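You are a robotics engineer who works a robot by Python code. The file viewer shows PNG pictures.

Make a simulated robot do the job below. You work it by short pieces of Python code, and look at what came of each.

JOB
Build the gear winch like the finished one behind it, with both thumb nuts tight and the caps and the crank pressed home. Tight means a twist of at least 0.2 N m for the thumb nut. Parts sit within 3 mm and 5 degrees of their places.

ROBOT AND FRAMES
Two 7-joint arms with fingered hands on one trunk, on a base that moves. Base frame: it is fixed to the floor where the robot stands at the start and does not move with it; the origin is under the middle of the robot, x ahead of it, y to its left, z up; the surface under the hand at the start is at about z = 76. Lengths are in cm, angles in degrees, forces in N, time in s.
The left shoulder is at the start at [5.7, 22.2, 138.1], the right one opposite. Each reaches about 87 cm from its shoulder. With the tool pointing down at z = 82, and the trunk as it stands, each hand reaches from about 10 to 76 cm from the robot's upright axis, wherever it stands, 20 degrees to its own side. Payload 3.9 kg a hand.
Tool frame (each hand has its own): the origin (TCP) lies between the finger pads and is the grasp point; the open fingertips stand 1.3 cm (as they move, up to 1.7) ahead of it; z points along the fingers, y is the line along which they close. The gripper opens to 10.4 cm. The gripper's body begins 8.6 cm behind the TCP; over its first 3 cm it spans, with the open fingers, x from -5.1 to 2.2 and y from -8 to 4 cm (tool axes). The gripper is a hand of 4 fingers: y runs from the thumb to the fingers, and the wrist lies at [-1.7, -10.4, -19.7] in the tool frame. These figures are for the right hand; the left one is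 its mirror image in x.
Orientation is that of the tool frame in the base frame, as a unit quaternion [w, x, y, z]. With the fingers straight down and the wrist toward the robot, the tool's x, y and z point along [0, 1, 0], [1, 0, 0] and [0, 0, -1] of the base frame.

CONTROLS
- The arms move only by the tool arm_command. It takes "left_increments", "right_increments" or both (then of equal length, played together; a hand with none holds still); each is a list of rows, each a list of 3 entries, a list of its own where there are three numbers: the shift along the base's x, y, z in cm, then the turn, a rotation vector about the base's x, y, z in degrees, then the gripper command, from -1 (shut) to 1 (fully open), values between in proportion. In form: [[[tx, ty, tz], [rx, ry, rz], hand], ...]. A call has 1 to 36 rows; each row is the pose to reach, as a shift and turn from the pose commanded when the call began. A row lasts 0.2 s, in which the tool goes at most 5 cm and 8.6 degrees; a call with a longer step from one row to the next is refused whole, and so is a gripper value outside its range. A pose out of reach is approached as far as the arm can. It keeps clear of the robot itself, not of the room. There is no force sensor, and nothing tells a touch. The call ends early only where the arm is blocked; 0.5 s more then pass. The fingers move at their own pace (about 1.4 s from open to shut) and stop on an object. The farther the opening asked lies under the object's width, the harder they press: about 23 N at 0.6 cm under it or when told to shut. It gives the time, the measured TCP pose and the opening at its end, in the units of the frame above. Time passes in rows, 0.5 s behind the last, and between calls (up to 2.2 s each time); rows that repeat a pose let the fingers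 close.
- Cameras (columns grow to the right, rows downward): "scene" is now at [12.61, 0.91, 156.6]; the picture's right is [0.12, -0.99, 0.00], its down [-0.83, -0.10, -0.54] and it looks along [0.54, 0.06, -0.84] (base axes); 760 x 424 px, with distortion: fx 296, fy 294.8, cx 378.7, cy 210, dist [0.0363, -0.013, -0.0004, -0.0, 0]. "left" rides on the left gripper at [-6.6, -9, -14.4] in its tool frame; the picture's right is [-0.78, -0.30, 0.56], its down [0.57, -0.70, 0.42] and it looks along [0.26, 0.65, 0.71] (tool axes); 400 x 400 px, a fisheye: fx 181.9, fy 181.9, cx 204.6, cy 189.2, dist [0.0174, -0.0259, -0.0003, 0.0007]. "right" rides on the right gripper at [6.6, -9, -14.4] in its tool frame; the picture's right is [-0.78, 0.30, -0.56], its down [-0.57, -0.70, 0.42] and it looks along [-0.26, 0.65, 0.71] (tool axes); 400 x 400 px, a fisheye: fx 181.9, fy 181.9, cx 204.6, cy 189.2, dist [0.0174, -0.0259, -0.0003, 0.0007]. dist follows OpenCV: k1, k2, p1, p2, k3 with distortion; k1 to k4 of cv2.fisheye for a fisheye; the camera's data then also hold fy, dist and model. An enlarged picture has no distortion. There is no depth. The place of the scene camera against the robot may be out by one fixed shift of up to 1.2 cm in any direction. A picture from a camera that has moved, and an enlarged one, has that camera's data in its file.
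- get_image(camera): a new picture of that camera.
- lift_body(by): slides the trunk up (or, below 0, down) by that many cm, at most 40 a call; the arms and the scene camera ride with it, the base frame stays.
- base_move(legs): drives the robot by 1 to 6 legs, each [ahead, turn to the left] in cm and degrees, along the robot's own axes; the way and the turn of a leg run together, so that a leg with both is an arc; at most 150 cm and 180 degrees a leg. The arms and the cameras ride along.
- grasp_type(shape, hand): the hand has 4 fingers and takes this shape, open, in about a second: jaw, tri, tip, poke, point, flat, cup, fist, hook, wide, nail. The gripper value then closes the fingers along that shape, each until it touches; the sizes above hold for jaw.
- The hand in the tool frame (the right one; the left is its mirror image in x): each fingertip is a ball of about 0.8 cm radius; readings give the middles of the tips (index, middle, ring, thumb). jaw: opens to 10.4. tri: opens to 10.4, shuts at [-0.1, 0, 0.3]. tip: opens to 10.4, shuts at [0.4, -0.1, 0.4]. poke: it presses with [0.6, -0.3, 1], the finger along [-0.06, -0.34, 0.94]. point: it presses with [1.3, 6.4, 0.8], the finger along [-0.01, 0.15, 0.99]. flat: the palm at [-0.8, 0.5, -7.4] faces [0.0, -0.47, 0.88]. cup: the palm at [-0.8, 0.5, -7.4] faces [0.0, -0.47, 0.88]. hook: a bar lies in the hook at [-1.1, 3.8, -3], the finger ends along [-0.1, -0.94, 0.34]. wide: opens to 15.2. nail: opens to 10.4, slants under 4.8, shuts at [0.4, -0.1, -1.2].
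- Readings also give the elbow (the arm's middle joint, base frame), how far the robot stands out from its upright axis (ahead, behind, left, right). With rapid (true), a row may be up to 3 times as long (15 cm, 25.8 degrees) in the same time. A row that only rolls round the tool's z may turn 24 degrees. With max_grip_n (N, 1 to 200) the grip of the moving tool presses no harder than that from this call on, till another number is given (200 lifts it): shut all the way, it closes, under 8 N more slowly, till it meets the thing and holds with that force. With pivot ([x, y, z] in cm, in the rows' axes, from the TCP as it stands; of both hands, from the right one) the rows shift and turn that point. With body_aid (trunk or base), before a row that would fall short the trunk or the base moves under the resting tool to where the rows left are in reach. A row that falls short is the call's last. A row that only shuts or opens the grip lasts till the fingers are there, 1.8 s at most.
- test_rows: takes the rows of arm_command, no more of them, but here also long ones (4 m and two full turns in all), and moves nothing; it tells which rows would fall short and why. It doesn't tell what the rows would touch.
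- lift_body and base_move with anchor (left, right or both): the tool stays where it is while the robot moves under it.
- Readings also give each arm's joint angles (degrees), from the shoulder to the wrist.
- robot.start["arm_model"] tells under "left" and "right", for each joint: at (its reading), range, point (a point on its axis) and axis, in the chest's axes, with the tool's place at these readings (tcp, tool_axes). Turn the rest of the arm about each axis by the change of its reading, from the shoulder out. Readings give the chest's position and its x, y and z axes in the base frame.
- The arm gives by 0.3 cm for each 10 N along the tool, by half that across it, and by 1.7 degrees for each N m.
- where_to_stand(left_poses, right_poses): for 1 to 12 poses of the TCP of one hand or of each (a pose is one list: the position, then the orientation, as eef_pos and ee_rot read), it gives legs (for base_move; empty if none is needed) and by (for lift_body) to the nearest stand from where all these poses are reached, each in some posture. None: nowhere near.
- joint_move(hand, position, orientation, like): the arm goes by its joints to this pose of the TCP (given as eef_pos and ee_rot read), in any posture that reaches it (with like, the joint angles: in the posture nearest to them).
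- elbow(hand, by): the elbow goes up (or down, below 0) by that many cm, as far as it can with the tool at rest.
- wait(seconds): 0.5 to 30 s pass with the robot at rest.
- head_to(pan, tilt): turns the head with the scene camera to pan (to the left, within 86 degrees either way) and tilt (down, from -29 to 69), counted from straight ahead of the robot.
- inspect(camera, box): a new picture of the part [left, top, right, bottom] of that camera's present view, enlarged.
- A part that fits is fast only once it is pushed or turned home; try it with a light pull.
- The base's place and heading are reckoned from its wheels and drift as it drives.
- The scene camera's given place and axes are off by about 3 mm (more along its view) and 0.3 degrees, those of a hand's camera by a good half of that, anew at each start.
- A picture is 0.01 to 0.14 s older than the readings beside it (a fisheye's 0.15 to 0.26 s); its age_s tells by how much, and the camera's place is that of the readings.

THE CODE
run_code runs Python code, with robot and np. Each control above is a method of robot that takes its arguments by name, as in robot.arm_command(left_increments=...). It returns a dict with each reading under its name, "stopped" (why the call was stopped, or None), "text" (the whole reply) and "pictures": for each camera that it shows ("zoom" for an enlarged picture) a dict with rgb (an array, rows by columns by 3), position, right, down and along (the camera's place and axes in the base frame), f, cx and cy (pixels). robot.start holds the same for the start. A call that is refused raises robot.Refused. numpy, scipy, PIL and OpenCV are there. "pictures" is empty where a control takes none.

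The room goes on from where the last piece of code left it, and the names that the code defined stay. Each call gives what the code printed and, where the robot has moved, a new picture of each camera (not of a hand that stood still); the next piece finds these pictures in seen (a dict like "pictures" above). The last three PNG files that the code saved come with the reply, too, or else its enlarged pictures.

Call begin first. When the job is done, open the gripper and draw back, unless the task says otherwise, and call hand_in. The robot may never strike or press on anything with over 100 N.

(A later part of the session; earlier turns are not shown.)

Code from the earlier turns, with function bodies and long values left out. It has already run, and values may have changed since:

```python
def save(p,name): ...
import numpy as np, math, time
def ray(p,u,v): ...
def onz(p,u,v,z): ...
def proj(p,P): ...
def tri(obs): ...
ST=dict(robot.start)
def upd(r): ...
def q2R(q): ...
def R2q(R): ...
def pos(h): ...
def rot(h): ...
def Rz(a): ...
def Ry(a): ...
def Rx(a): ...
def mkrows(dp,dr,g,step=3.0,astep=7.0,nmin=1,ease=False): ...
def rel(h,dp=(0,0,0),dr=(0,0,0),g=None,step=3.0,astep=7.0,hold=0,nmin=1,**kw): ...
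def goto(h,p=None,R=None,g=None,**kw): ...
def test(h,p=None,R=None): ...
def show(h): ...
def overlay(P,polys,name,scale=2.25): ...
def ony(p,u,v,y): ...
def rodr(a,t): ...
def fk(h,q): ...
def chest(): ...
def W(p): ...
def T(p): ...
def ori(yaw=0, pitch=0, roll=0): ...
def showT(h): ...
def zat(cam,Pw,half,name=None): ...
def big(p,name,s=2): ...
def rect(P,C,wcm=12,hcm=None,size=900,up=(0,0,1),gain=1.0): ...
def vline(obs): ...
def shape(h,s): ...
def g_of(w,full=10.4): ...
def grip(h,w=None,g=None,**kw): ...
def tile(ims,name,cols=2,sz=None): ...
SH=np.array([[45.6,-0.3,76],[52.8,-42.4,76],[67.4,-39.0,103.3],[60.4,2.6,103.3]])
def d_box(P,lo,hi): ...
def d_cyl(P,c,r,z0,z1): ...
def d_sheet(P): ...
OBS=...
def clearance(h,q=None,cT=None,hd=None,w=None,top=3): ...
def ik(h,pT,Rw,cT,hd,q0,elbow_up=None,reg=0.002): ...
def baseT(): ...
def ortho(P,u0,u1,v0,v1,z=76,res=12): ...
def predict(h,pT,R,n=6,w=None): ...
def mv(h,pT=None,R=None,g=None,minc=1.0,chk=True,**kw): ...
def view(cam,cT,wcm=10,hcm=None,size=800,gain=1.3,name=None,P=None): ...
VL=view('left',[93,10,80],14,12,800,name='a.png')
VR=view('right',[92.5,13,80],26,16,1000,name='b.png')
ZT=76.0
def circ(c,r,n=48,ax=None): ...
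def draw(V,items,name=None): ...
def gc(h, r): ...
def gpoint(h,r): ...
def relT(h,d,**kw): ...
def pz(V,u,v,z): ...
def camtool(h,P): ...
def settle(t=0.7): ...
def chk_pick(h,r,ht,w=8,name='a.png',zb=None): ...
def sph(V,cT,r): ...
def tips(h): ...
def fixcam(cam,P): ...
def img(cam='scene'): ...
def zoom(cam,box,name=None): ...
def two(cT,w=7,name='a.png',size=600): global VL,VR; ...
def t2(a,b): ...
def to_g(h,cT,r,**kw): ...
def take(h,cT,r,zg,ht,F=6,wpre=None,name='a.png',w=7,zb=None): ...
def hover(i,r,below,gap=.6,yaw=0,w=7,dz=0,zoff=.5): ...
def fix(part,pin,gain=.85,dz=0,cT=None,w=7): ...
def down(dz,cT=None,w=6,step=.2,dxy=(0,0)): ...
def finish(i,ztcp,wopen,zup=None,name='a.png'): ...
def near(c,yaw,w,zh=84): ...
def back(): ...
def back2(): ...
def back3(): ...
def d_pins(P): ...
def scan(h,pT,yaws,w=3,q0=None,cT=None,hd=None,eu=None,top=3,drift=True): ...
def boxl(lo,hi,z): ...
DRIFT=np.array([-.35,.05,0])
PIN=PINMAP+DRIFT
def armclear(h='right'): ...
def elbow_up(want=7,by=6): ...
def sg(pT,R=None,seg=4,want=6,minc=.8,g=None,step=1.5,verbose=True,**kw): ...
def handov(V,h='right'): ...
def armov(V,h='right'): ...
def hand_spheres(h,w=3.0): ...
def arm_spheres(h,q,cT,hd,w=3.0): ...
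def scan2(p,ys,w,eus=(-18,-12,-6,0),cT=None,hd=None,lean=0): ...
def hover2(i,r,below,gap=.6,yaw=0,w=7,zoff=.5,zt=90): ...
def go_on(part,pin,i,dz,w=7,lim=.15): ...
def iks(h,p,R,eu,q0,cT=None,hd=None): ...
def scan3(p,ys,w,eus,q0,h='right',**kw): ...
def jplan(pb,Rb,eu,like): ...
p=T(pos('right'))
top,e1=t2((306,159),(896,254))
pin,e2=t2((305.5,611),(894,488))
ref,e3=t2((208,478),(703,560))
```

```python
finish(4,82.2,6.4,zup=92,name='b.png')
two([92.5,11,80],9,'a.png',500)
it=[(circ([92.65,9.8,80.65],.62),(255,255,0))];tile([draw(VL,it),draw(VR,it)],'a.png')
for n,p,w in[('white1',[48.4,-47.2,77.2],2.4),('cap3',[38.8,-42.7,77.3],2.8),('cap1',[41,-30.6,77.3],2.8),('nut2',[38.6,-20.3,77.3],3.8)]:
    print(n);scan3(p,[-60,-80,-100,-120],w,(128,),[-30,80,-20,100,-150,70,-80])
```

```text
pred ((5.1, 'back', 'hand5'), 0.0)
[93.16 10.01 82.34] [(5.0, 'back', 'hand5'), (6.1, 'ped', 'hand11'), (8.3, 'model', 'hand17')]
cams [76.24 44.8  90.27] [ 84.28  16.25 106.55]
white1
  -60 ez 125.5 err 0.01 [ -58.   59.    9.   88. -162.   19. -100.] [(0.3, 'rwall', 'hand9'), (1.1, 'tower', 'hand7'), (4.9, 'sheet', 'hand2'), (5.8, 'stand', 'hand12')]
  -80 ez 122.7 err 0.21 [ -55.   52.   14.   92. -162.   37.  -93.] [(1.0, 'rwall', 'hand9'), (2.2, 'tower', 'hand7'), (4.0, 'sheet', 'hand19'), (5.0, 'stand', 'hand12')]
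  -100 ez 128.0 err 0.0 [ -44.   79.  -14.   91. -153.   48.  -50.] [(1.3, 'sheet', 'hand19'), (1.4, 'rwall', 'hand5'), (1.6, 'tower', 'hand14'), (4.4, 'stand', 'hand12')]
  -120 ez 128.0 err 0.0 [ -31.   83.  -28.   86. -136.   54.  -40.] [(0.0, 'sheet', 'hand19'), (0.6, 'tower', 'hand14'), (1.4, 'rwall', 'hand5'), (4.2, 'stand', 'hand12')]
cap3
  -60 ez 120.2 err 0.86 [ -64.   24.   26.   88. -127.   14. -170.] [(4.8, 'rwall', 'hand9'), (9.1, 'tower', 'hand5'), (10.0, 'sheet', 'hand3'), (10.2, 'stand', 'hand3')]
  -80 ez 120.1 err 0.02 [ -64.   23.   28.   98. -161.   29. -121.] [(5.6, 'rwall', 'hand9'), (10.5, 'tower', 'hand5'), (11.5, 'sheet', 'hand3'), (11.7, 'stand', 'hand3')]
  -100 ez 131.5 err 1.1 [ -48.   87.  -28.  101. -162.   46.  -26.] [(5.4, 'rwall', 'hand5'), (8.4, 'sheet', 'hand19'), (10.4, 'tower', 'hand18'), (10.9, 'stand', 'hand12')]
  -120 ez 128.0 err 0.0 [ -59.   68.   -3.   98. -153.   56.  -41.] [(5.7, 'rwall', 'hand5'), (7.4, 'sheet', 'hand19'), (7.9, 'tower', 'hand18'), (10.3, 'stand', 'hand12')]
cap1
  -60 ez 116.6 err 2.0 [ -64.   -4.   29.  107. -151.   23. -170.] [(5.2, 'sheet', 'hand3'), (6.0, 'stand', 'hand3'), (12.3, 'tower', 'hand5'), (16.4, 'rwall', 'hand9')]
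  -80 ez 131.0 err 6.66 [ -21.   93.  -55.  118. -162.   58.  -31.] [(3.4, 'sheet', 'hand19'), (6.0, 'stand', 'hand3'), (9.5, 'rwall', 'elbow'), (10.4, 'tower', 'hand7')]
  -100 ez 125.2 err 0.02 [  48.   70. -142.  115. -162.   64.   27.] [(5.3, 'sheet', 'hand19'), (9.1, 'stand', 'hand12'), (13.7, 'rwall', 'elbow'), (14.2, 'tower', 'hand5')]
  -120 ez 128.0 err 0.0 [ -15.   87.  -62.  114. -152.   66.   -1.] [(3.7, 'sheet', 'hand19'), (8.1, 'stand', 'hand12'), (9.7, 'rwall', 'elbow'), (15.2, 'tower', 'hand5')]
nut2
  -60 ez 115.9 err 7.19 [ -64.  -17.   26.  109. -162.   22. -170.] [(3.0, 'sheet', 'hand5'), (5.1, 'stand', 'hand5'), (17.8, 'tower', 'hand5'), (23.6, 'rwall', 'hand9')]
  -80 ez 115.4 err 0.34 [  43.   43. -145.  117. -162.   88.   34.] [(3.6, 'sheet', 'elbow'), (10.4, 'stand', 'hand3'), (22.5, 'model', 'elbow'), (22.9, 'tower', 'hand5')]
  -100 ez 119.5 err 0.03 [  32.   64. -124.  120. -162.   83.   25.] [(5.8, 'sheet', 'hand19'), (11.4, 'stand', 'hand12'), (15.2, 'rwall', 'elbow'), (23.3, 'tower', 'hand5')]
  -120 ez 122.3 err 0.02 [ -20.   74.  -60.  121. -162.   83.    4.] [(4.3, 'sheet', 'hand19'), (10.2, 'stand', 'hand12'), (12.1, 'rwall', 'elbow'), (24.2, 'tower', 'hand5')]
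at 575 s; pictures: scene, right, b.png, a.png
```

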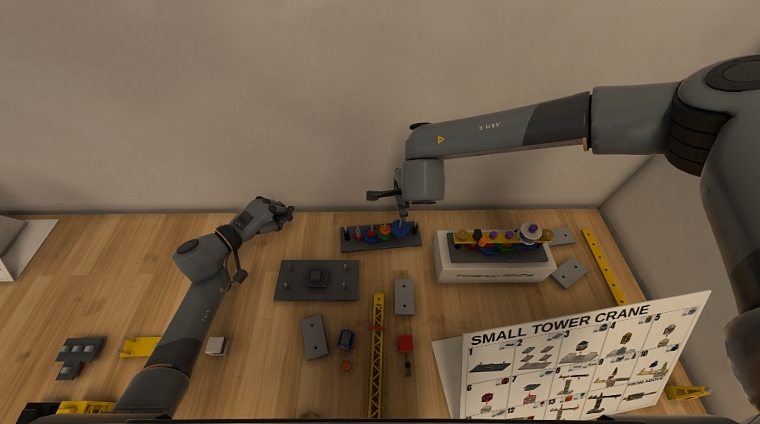

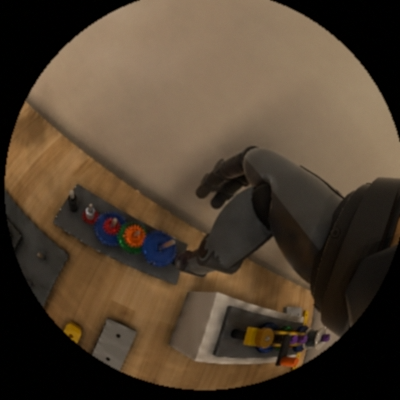

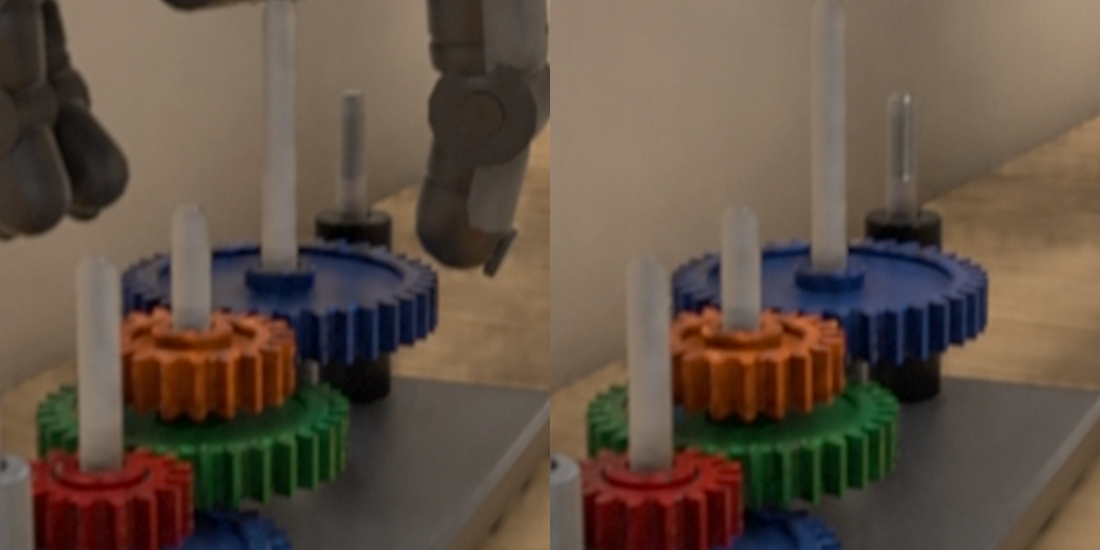

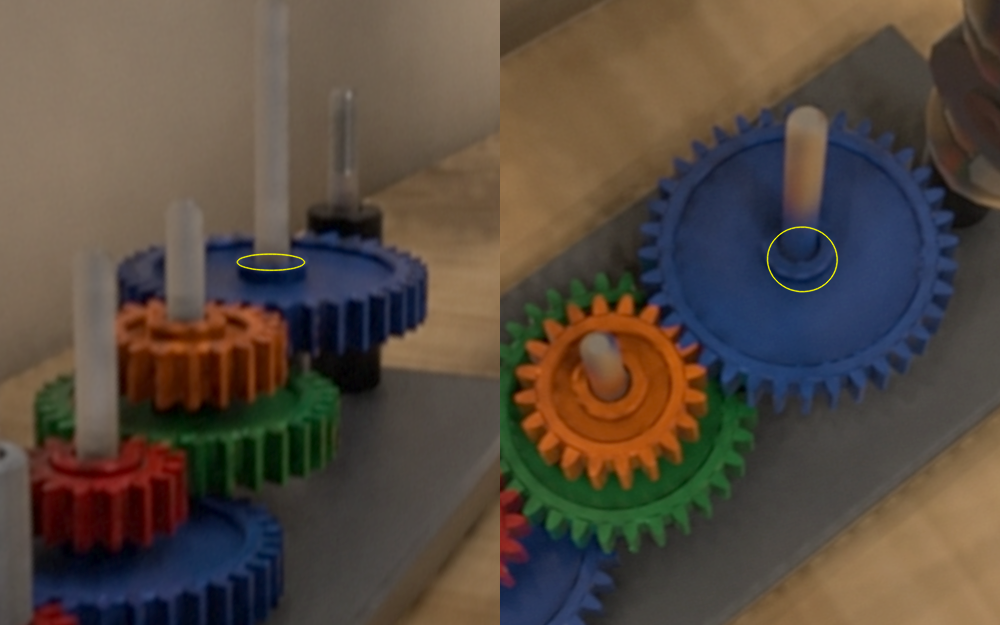

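```python
for cT in([17,15.7,135],[12,15.7,135]):
  print(cT)
  for n,p,w in[('white1',[48.4,-47.2,77.2],2.4),('up',[46,-40,108],2.4),('cap3',[38.8,-42.7,77.3],2.8),('nut2',[38.6,-20.3,77.3],3.8)]:
    print(n);scan3(p,[-85],w,(120,130),[-10,70,-30,90,-150,60,-70],cT=cT)
```

```text
[17, 15.7, 135]
white1
  -85 ez 120.0 err 0.0 [ -13.   60.  -14.   71. -158.   52.  -84.] [(1.4, 'rwall', 'hand9'), (2.3, 'tower', 'hand15'), (3.2, 'sheet', 'hand19'), (4.7, 'stand', 'hand12')]
  -85 ez 130.0 err 0.0 [  51.   72. -124.   68. -130.   32.  -38.] [(1.4, 'rwall', 'hand9'), (2.3, 'tower', 'hand15'), (3.2, 'sheet', 'hand19'), (4.7, 'stand', 'hand12')]
up
  -85 ez 120.0 err 0.0 [ -35.   46.   45.  126. -152.  100. -112.] [(8.6, 'rwall', 'hand9'), (18.7, 'sheet', 'hand0'), (21.7, 'tower', 'hand0'), (30.2, 'stand', 'hand0')]
  -85 ez 130.0 err 0.0 [ -50.   65.   45.  123. -138.   90.  -96.] [(8.6, 'rwall', 'hand9'), (18.7, 'sheet', 'hand0'), (21.7, 'tower', 'hand0'), (30.2, 'stand', 'hand0')]
cap3
  -85 ez 124.8 err 0.03 [ -29.   69.  -18.   89. -162.   52.  -64.] [(5.7, 'rwall', 'hand6'), (10.8, 'sheet', 'hand19'), (10.8, 'tower', 'hand5'), (11.9, 'stand', 'hand0')]
  -85 ez 130.0 err 0.0 [   9.   85.  -73.   90. -155.   47.  -37.] [(5.7, 'rwall', 'hand6'), (10.8, 'sheet', 'hand19'), (10.8, 'tower', 'hand5'), (11.9, 'stand', 'hand0')]
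nut2
  -85 ez 122.8 err 0.01 [  17.   69.  -80.  110. -162.   82.  -22.] [(7.7, 'sheet', 'hand19'), (10.8, 'stand', 'hand3'), (13.3, 'rwall', 'elbow'), (22.9, 'tower', 'hand5')]
  -85 ez 127.1 err 0.01 [  67.   43. -143.  104. -137.   64.   16.] [(7.7, 'sheet', 'hand19'), (10.8, 'stand', 'hand3'), (22.9, 'tower', 'hand5'), (25.9, 'rwall', 'elbow')]
[12, 15.7, 135]
white1
  -85 ez 120.0 err 0.0 [  -0.   61.  -25.   63. -154.   52.  -83.] [(1.4, 'rwall', 'hand9'), (2.3, 'tower', 'hand15'), (3.2, 'sheet', 'hand19'), (4.7, 'stand', 'hand12')]
  -85 ez 129.1 err 0.0 [  60.   61. -142.   57. -109.   25.  -44.] [(1.4, 'rwall', 'hand9'), (2.3, 'tower', 'hand15'), (3.2, 'sheet', 'hand19'), (4.7, 'stand', 'hand12')]
up
  -85 ez 120.0 err 0.0 [ -25.   52.   37.  119. -154.  102. -109.] [(8.6, 'rwall', 'hand9'), (18.7, 'sheet', 'hand0'), (21.7, 'tower', 'hand0'), (30.2, 'stand', 'hand0')]
  -85 ez 130.0 err 0.0 [ -39.   72.   36.  116. -137.   92.  -93.] [(8.6, 'rwall', 'hand9'), (18.7, 'sheet', 'hand0'), (21.7, 'tower', 'hand0'), (30.2, 'stand', 'hand0')]
cap3
  -85 ez 121.7 err 0.01 [ -23.   63.  -14.   85. -162.   56.  -73.] [(5.7, 'rwall', 'hand6'), (10.8, 'sheet', 'hand19'), (10.8, 'tower', 'hand5'), (11.9, 'stand', 'hand0')]
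  -85 ez 130.0 err 0.0 [  30.   82.  -93.   84. -147.   45.  -37.] [(5.7, 'rwall', 'hand6'), (10.8, 'sheet', 'hand19'), (10.8, 'tower', 'hand5'), (11.9, 'stand', 'hand0')]
nut2
  -85 ez 121.1 err 0.0 [  11.   65.  -65.  106. -162.   83.  -33.] [(7.7, 'sheet', 'hand19'), (10.8, 'stand', 'hand3'), (13.9, 'rwall', 'elbow'), (22.9, 'tower', 'hand5')]
  -85 ez 128.7 err 0.01 [  71.   42. -143.   99. -131.   59.    9.] [(7.7, 'sheet', 'hand19'), (10.8, 'stand', 'hand3'), (22.9, 'tower', 'hand5'), (26.7, 'rwall', 'elbow')]
at 575 s; pictures: none, as the robot has not moved
```

```python
def to_front():
    sg([88,0,103],ori(-40),seg=7,step=3,verbose=False);sg([88,-12,107],ori(-60),seg=7,step=3,verbose=False)
    upd(robot.lift_body(by=5));upd(robot.base_move(legs=[[-22,0]]));print(baseT());showT('right')
    sg([52,-28,112],ori(-75),seg=6,step=3);sg([43,-34,104],ori(-85),seg=6,step=3);settle();showT('right')
grip('right',2.4);to_front()
V=view('right',[48,-44,79],32,28,900,gain=1.2)
draw(V,[(np.linspace(SH[1],SH[2],10)+DRIFT,(255,0,0)),(np.linspace(SH[0],SH[1],10)+DRIFT,(255,0,0)),(circ([48.4,-47.2,77.2],.65),(0,255,0)),(circ(np.array([55,-46.4,76])+DRIFT,2.4),(0,255,0)),(circ(np.array([55,-46.4,86])+DRIFT,2.4),(0,255,0))],'a.png')
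```

```text
[14.93 16.   -0.3 ]
right T [ 66.01 -12.12 111.88] ypr [-59.92   0.18  -0.19] open 2.23 J [91.8, 77.5, -98.5, 111.9, -115.5, 84.9, -63.7] elbowT [ 40.34 -28.43 146.12] chestT [ 14.79  15.8  136.83]
arm-sheet [24.9, 25.8, 27.1, 28.4] [(11.5, 'rwall', 'elbow'), (13.2, 'sheet', 'hand0'), (28.4, 'tower', 'hand1')]
arm-sheet [27.4, 27.3, 27.3] [(12.0, 'rwall', 'elbow'), (18.3, 'sheet', 'hand0'), (20.7, 'tower', 'hand0')]
right T [ 43.01 -34.06 104.06] ypr [-85.21  -0.45   0.06] open 2.23 J [76.8, 126.1, -113.5, 131.2, -132.3, 68.2, -58.8] elbowT [ 16.72 -32.88 147.08] chestT [ 15.08  15.84 136.72]
at 593 s; pictures: scene, right, left, a.png
```

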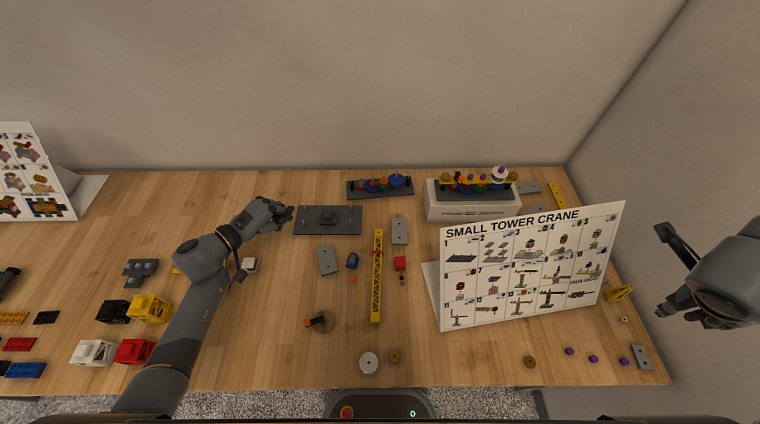

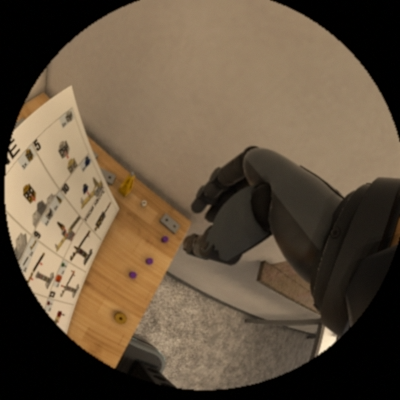

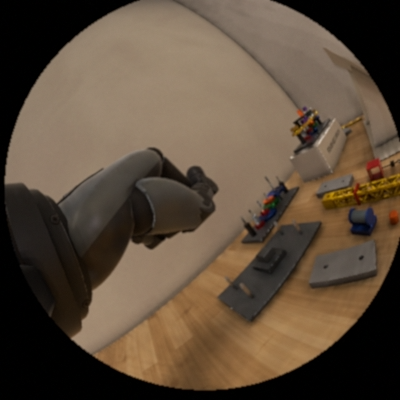

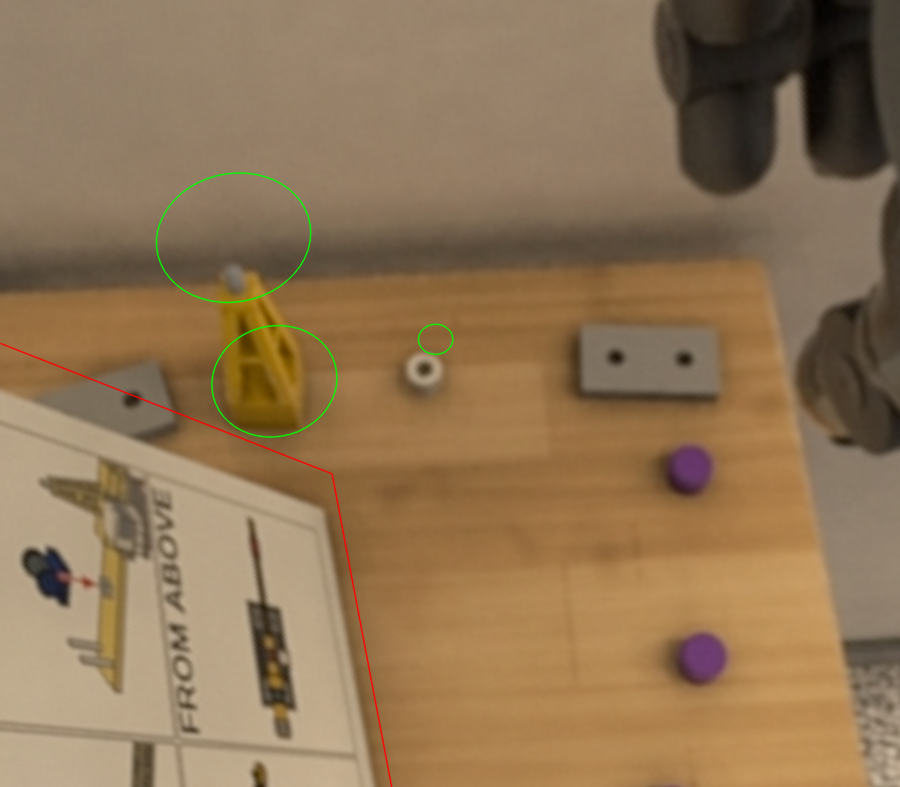

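```python
WH1=pz(V,424,370,77.2);print(WH1,'edge',pz(V,420,277,76),pz(V,762,263,76),'sheet corner',pz(V,323,512,76.2),'cap',pz(V,690,466,77.3),pz(V,703,656,77.3))
D_PLATE=DRIFT.copy();DRIFT=np.array([0.0,1.1,0])
sg([46.5,-42,92],seg=5,step=2.5);sg([WH1[0]-.3,WH1[1]+.6,87],seg=4);sg([WH1[0],WH1[1]+.3,80.5],seg=2.5,step=1);settle();showT('right')
A=view('scene',[50,-44,86],30,26,700,name='b.png')
V=chk_pick('right',.63,1.2,8)
```

```text
[ 48.87 -45.88  77.2 ] edge [ 48.88 -50.7   76.  ] [ 35.08 -50.73  76.  ] sheet corner [ 52.75 -40.77  76.2 ] cap [ 39.44 -41.51  77.3 ] [ 39.9  -34.62  77.3 ]
arm-sheet [23.9, 20.4, 17.1] [(5.6, 'rwall', 'hand9'), (6.8, 'tower', 'hand0'), (11.4, 'sheet', 'hand0')]
arm-sheet [14.8, 13.0] [(2.1, 'rwall', 'hand9'), (2.2, 'tower', 'hand0'), (7.6, 'sheet', 'hand19')]
arm-sheet [11.7, 10.4, 9.2] [(1.8, 'tower', 'hand3'), (2.1, 'rwall', 'hand9'), (4.3, 'sheet', 'hand19')]
right T [ 48.87 -45.47  80.5 ] ypr [-85.21  -0.45   0.06] open 2.23 J [53.3, 73.8, -121.3, 70.5, -128.6, 34.9, -41.8] elbowT [ 36.94 -31.59 132.9 ] chestT [ 15.12  15.87 136.96]
gpoint [ 48.74 -45.65  80.15] px [399.5  380.44]
at 602 s; pictures: scene, right, b.png, a.png
```

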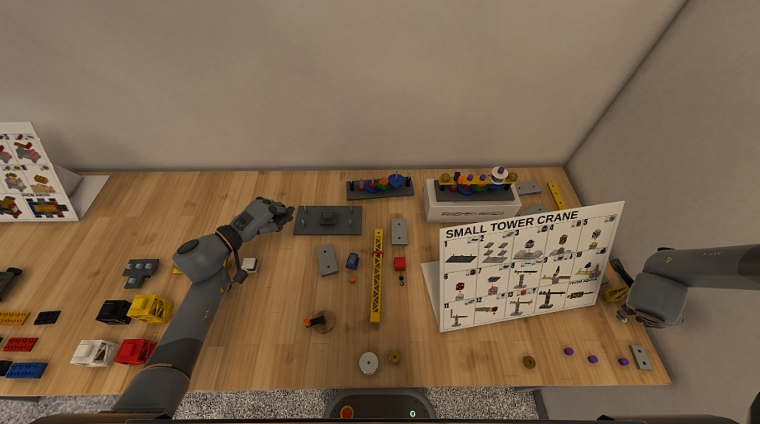

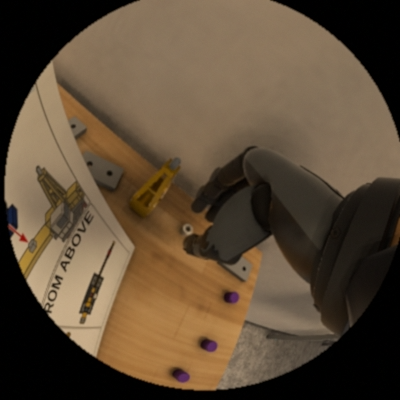

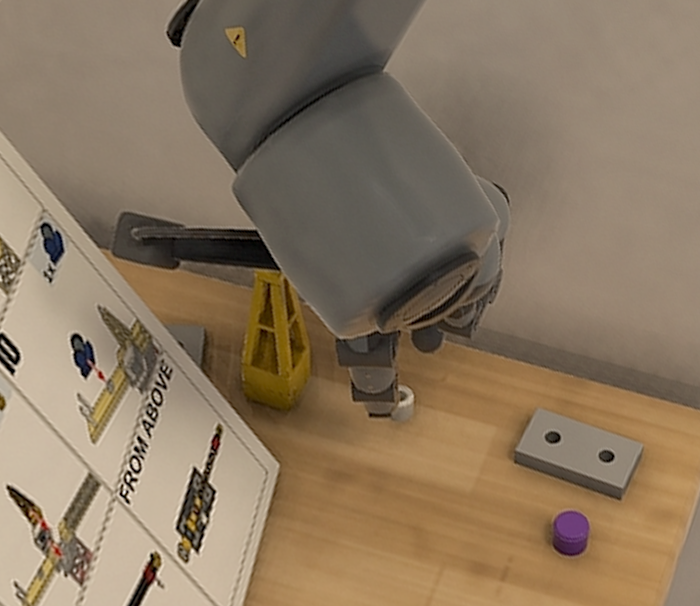

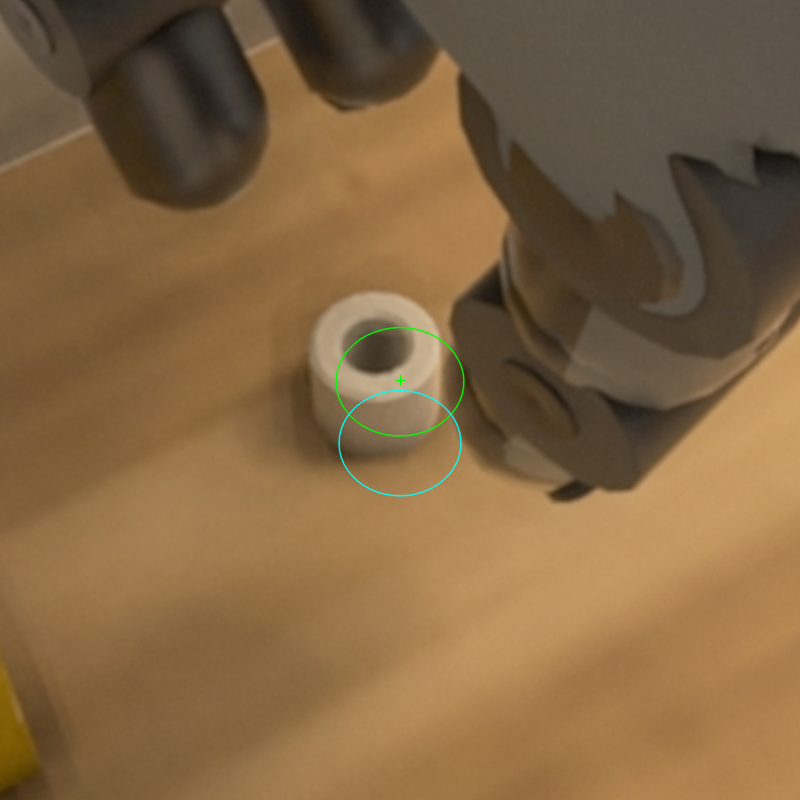

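```python
c=pz(V,376,346,77.2);print(c)
to_g('right',[c[0],c[1],78.8],.63,step=.5);settle()
take('right',c,.63,ZT+.92,1.2,6,None,w=6);showT('right');print(clearance('right'))
```

```text
[ 48.73 -46.12  77.2 ]
residual [-0.09 -0.09 -0.18]
residual [-0.1  -0.1  -0.11]
gpoint [ 48.83 -46.02  77.03] px [399.5  370.39]
open 0.27 [[0.77, 0.86, 0.42], [-1.05, 0.84, 0.44], [-3.04, -0.69, -5.67], [0.02, -0.88, 0.32]]
gpoint [ 48.83 -46.04  77.02] px [399.5  370.36]
right T [ 48.97 -45.86  77.37] ypr [-85.1   -0.34   0.04] open 0.27 J [48.4, 67.7, -120.1, 61.6, -126.5, 31.8, -42.4] elbowT [ 37.18 -30.83 130.05] chestT [ 15.11  15.88 136.96]
[(1.6, 'rwall', 'hand9'), (1.8, 'tower', 'hand3'), (2.9, 'sheet', 'hand19')]
at 608 s; pictures: scene, right, a.png
```

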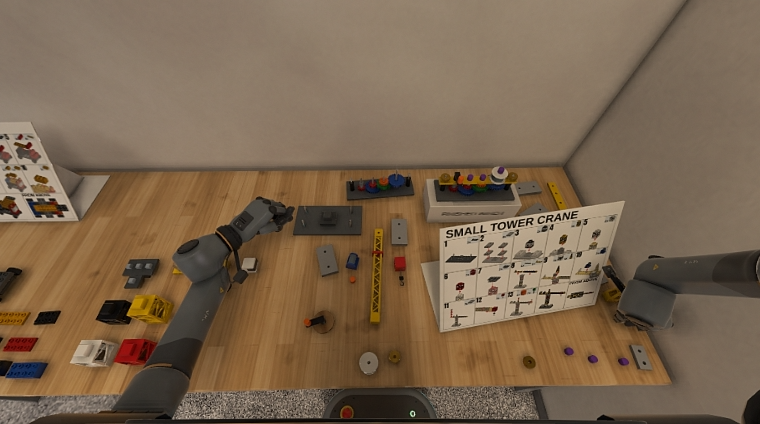

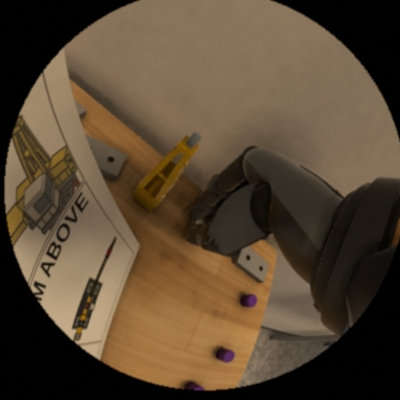

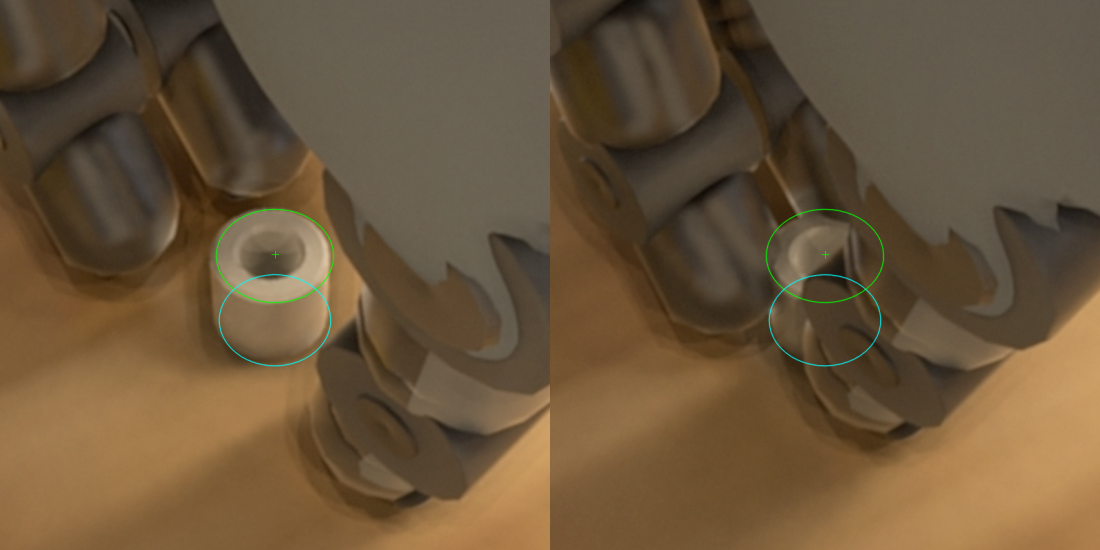

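```python
relT('right',[0,0,1.2],step=.4);settle();print(ST['right_fingertips'],ST['right_opening'])
g=gpoint('right',.63);A=view('right',g,6,6,500);B=view('scene',g,8,8,500);tile([A,B],'a.png')
```

```text
[[0.77, 0.86, 0.42], [-1.05, 0.84, 0.44], [-2.96, -0.51, -6.48], [0.02, -0.88, 0.32]] 0.27
at 610 s; pictures: scene, right, a.png
```

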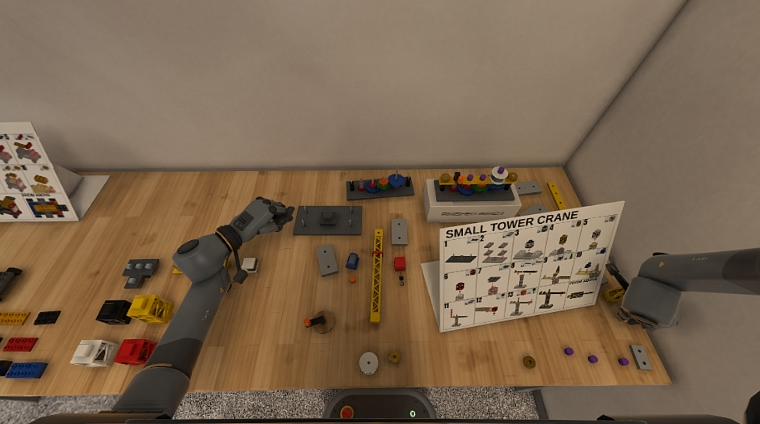

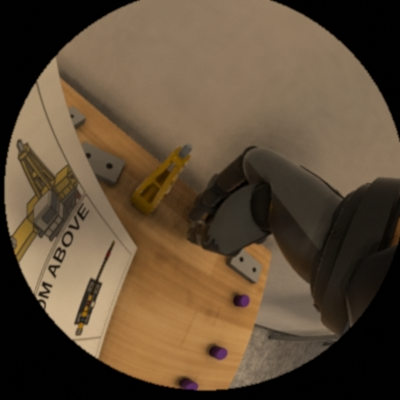

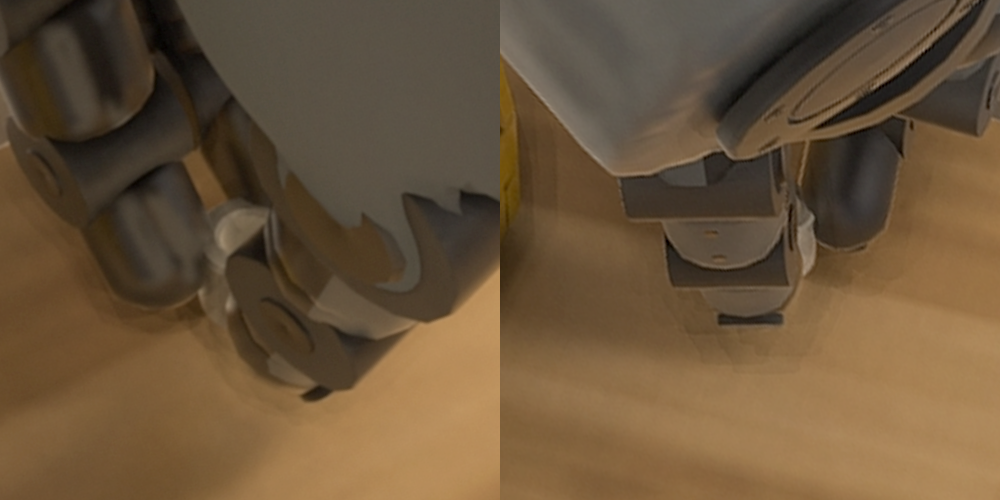

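```python
def to_plate():
    global DRIFT
    sg([45,-34,102],ori(-85),seg=6,step=2.5,verbose=False);sg([52,-28,112],ori(-75),seg=6,step=2.5,verbose=False);sg([66,-12,112],ori(-55),seg=6,step=2.5)
    DRIFT=D_PLATE.copy()
    upd(robot.base_move(legs=[[22,0]]));print(baseT());upd(robot.lift_body(by=-5));showT('left')
    sg([88,4,101],ori(-30),seg=7,step=2.5)
p=T(pos('right'));sg([p[0]-.5,p[1]+.5,87],seg=4,step=1.5,verbose=False);sg([46.5,-42,92],seg=5,step=2,verbose=False)
to_plate()
hover2(2,.63,1.0,gap=1.0,yaw=0,w=8,zoff=-.3,zt=90);print(ST['right_fingertips'])
```

```text
arm-sheet [27.3, 26.1, 25.4, 25.0] [(7.9, 'sheet', 'hand1'), (15.6, 'rwall', 'elbow'), (21.2, 'model', 'hand0')]
[36.16 15.88  0.2 ]
left T [92.78 39.56 86.58] ypr [-39.63  45.25   0.18] open 0.0 J [-1.2, 18.3, 0.1, 64.7, -57.9, 49.2, 63.4] elbowT [ 45.6   47.31 104.48] chestT [ 36.35  15.7  131.93]
arm-sheet [24.9, 23.3, 22.0] [(9.8, 'model', 'hand1'), (11.2, 'back', 'hand5'), (14.7, 'ped', 'hand1')]
right T [91.98 17.52 84.88] ypr [-0.14  0.31 -0.19] open 0.22 J [74.8, 25.2, -100.1, 76.9, -141.0, 53.7, -84.6] elbowT [ 73.22  -9.7  126.1 ] chestT [ 36.34  15.85 132.14]
[(7.4, 'back', 'hand6'), (13.7, 'ped', 'hand11'), (16.1, 'model', 'hand16')]
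cams [75.71 45.07 90.32] [82.99 23.79 99.3 ]
[[0.75, 0.95, 0.34], [-1.07, 0.73, 0.42], [-2.92, -0.49, -6.28], [-0.12, -0.92, 0.2]]
at 639 s; pictures: scene, right, left, a.png
```

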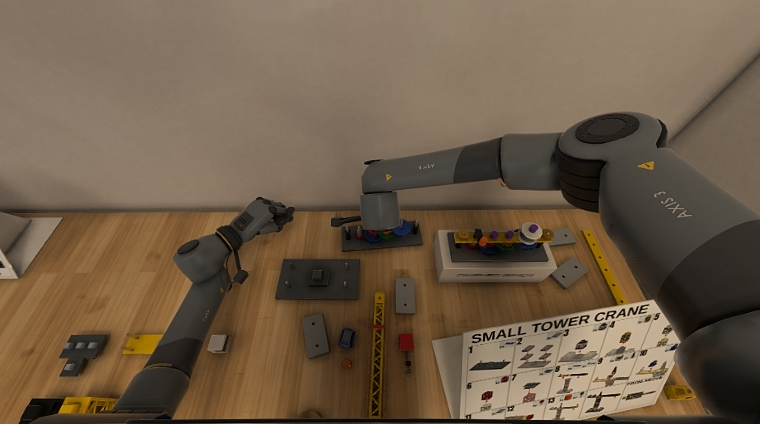

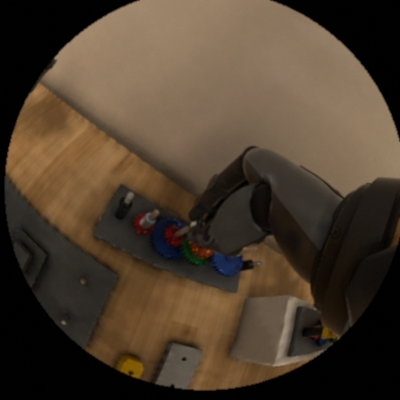

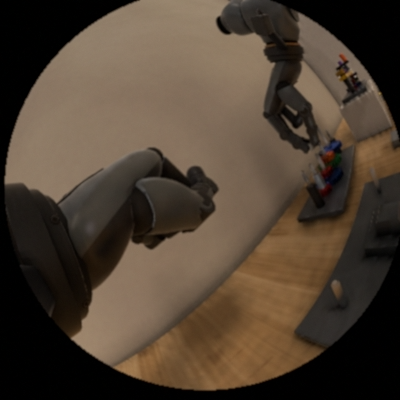

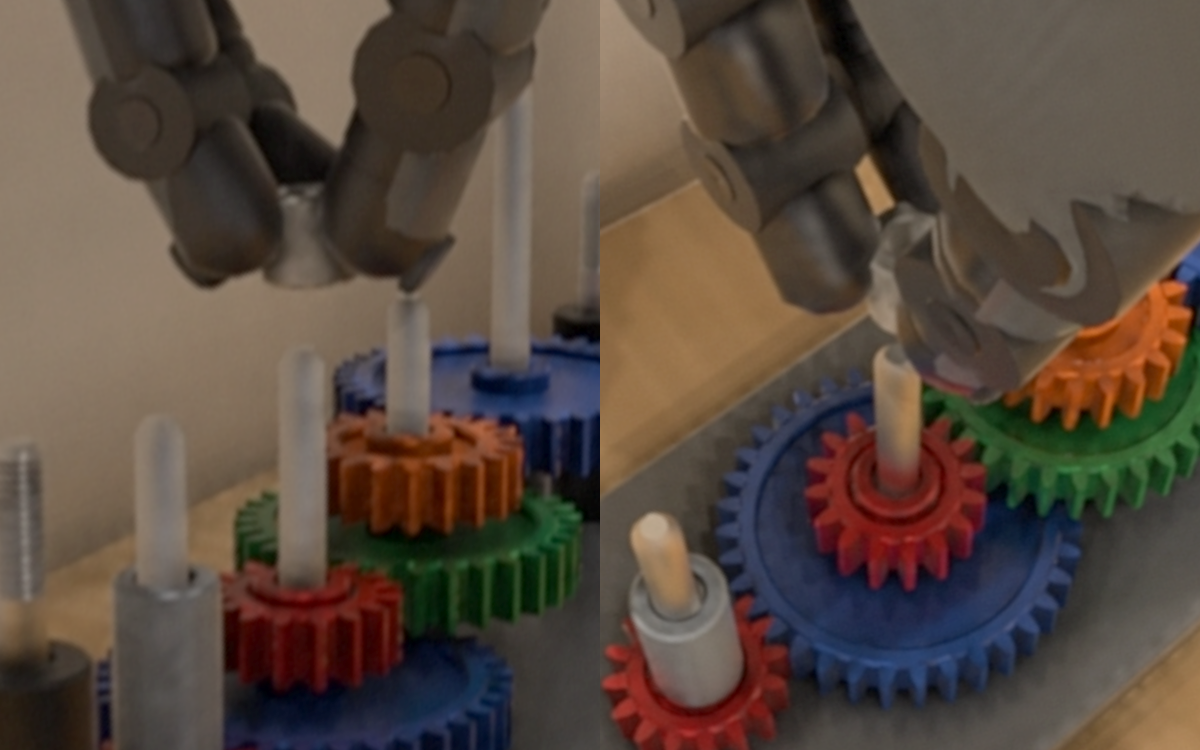

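```python
import inspect as _i
top,e1=t2((313,190),(917,238));pin,e2=t2((301,350),(897,356));pb,e3=t2((302,584),(898,480));print(top,e1,pin,e2,pb,e3)
two(PIN[2]+[0,0,.5],7)
```

```text
[92.22 17.06 84.74] 0.07 [92.14 17.45 82.64] 0.04 [92.1  17.46 79.37] 0.03
cams [75.71 45.07 90.32] [82.99 23.79 99.3 ]
at 639 s; pictures: a.png
```

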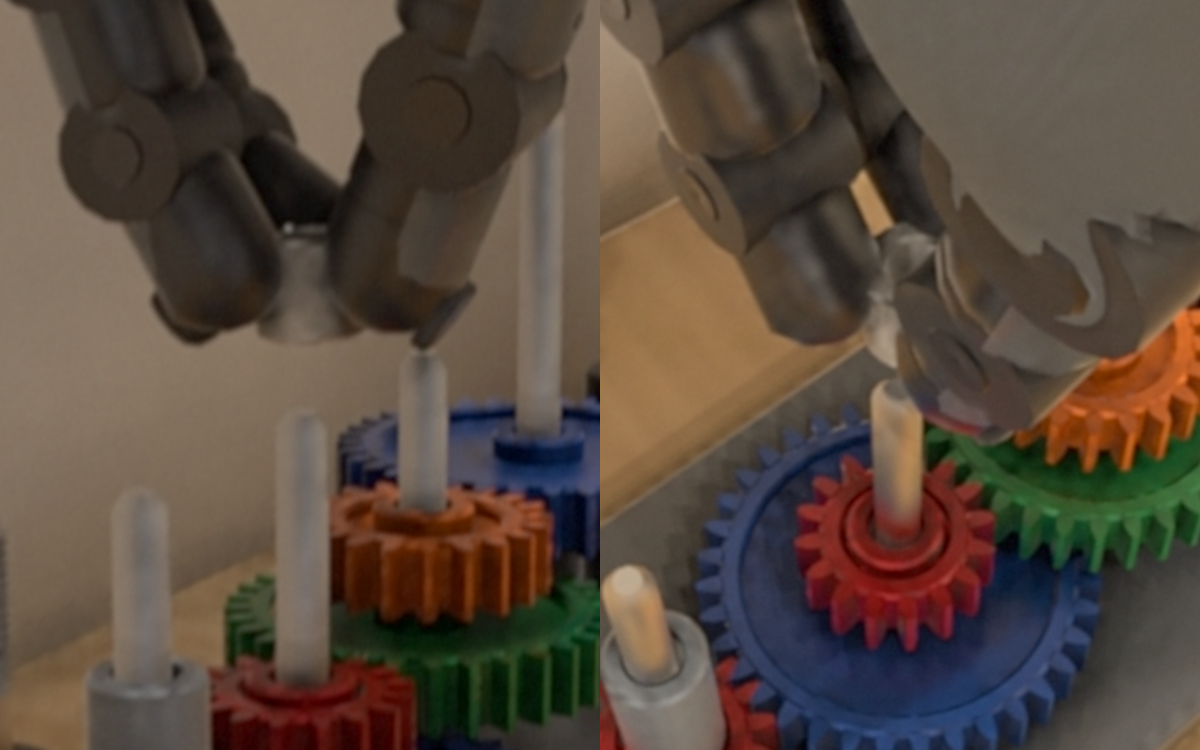

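```python
fix(top,pin,gain=.9,dz=-.3,cT=PIN[2]+[0,0,.5],w=6)
```

```text
offset [-0.08  0.39  0.  ]
moved [-0.11  0.2  -0.22]
cams [75.71 45.07 90.32] [82.82 24.16 99.21]
at 640 s; pictures: scene, right, a.png
```

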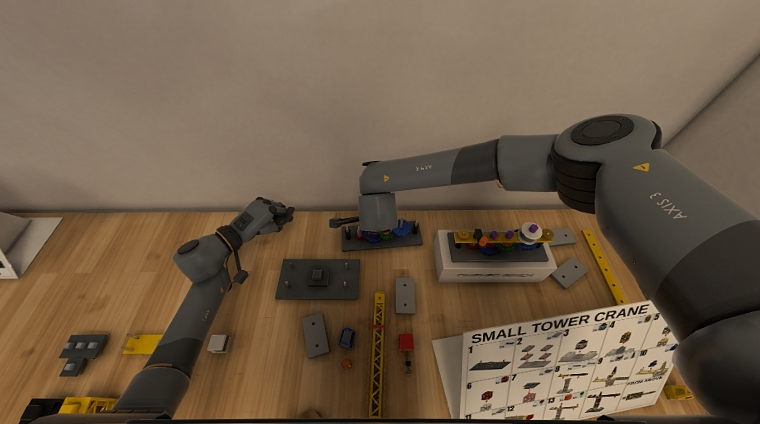

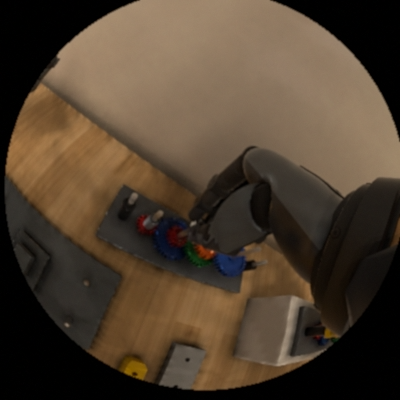

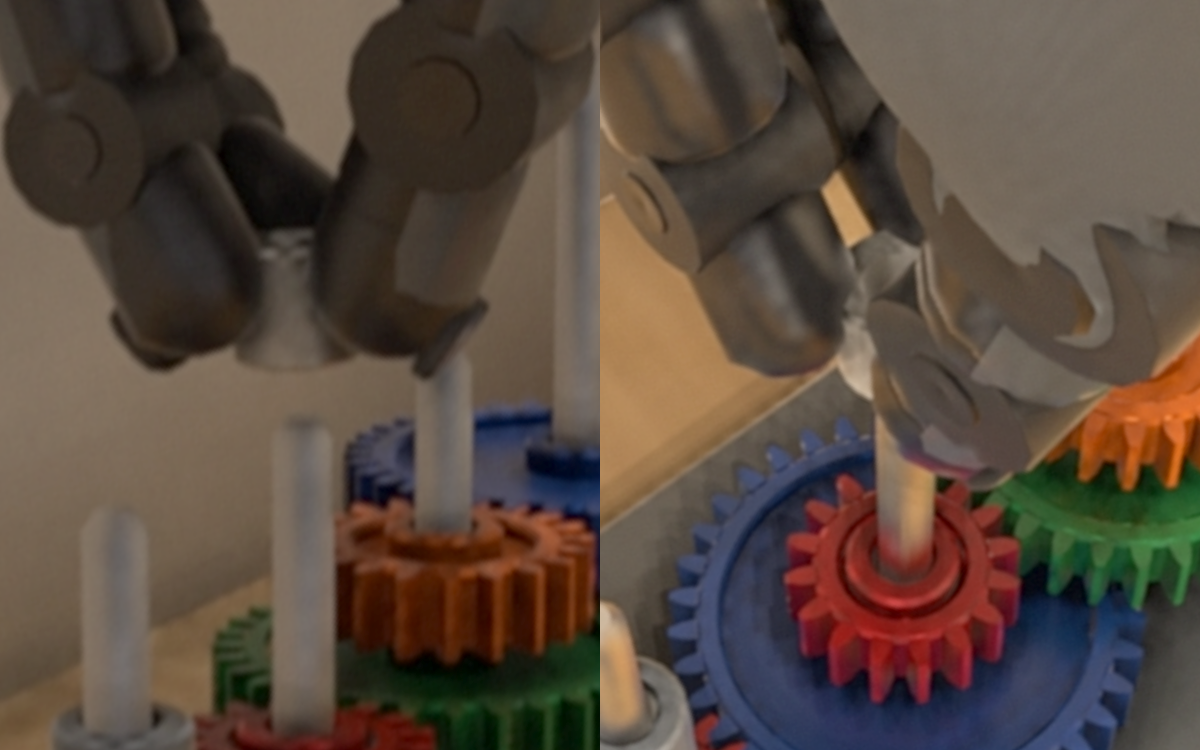

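```python
down(1.3,PIN[2]+[0,0,-.5],6,dxy=(-.02,-.05))
```

```text
moved [ 0.02  0.01 -1.37] 0.09
cams [75.7  45.07 90.32] [82.81 24.16 97.66]
at 642 s; pictures: scene, right, a.png
```

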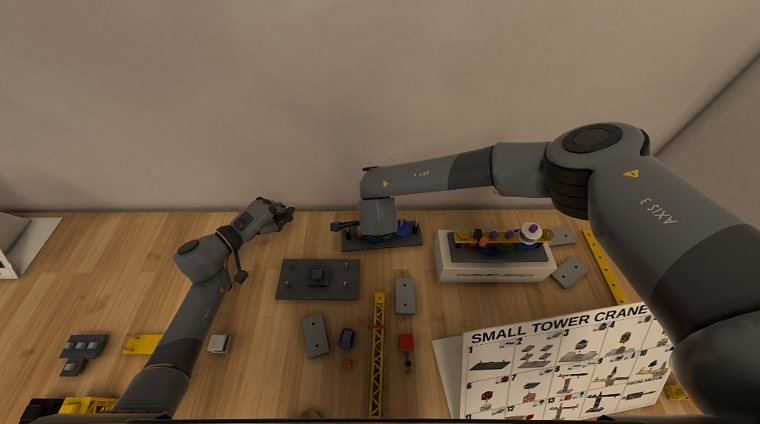

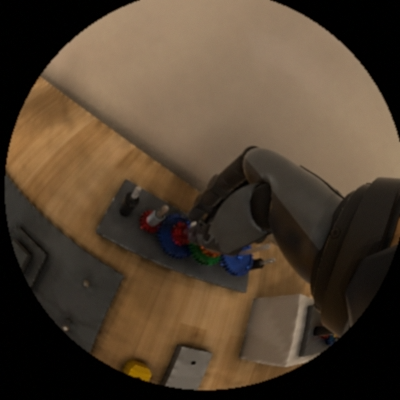

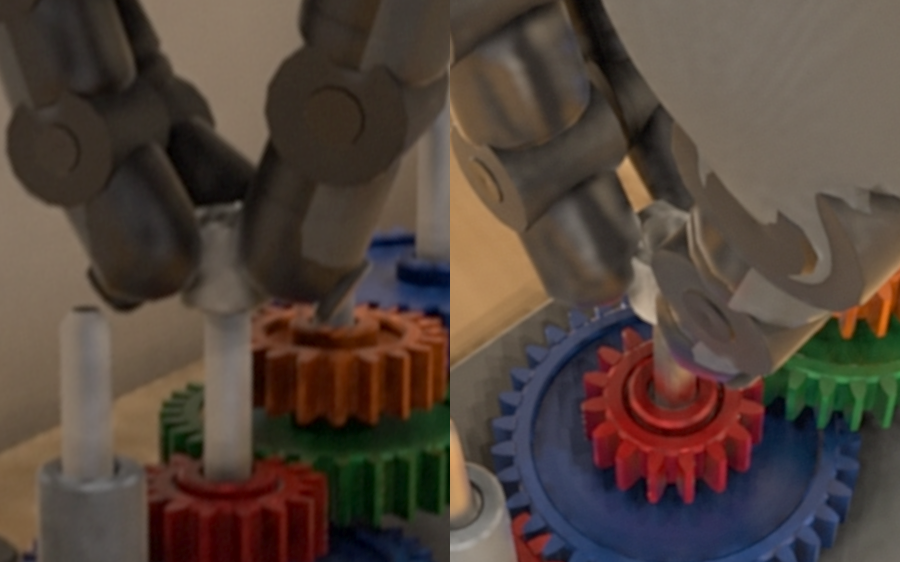

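```python
finish(2,81.3,2.3,zup=92)
```

```text
pred ((7.4, 'back', 'hand5'), 0.0)
[91.88 17.81 81.15] [(7.5, 'back', 'hand6'), (13.2, 'ped', 'hand11'), (15.4, 'model', 'hand17')]
at 648 s; pictures: scene, right, a.png
```

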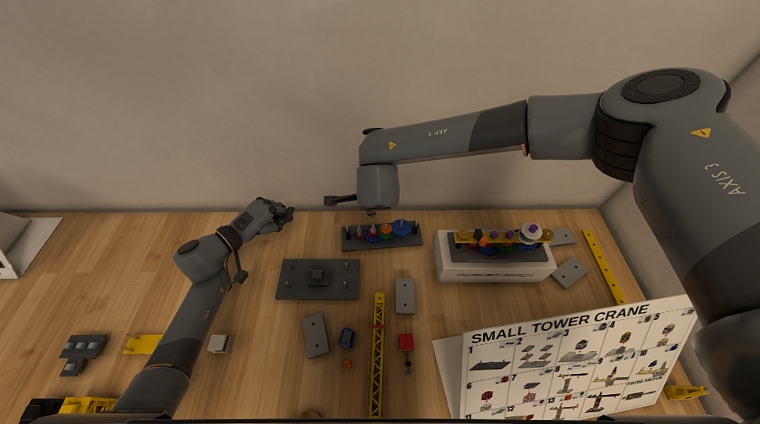

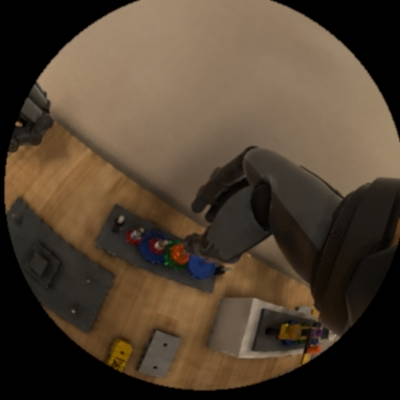

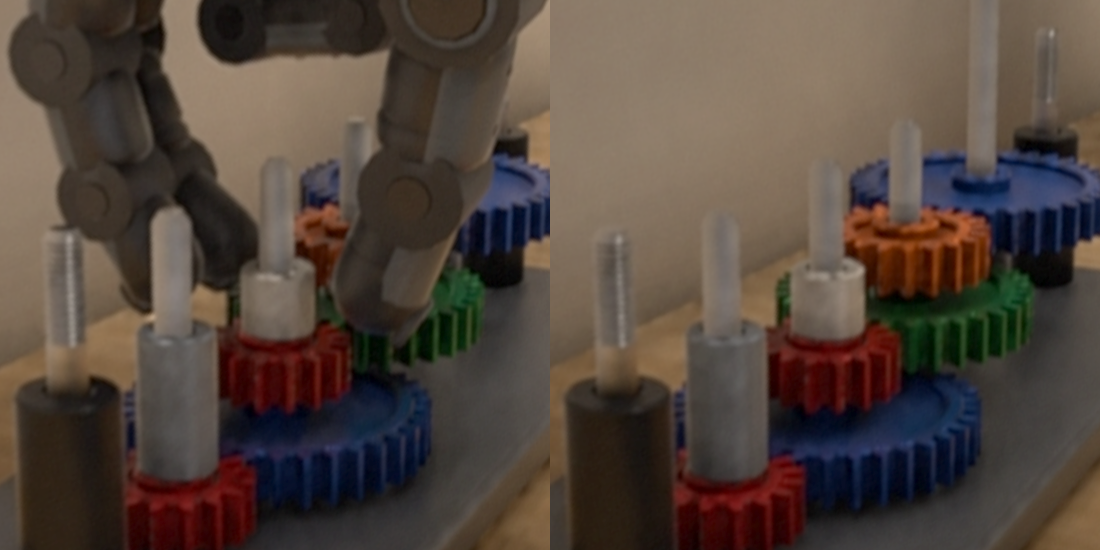

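```python
A=view('scene',[84,-44.4,76.8],20,26,800);save(A,'a.png')
B=view('scene',[85,-13,90],28,16,1000);save(B,'b.png')
print(ZT, OBS if len(str(OBS))<2500 else '')
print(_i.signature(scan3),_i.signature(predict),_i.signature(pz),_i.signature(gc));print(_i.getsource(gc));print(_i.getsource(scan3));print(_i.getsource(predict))
```

```text
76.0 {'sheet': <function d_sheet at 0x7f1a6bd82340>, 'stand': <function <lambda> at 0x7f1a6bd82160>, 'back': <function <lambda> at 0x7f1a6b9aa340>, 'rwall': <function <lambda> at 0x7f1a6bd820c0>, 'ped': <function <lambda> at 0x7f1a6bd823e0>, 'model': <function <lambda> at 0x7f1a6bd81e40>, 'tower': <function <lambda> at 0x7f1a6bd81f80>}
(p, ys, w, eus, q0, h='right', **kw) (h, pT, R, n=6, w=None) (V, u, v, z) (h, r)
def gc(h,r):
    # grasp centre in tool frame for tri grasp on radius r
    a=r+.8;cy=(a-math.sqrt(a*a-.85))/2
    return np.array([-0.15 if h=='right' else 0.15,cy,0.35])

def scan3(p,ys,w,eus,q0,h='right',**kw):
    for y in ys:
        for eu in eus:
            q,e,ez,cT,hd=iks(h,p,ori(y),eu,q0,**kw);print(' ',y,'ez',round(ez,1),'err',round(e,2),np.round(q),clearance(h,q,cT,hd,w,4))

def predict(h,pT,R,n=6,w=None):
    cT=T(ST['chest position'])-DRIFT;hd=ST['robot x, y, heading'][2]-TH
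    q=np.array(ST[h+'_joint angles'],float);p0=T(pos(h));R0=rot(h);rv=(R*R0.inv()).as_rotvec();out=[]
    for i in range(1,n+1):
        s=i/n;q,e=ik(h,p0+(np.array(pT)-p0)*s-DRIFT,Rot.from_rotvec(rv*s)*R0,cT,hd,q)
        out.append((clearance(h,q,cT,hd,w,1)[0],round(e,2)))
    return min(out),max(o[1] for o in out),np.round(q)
at 648 s; pictures: a.png, b.png
```

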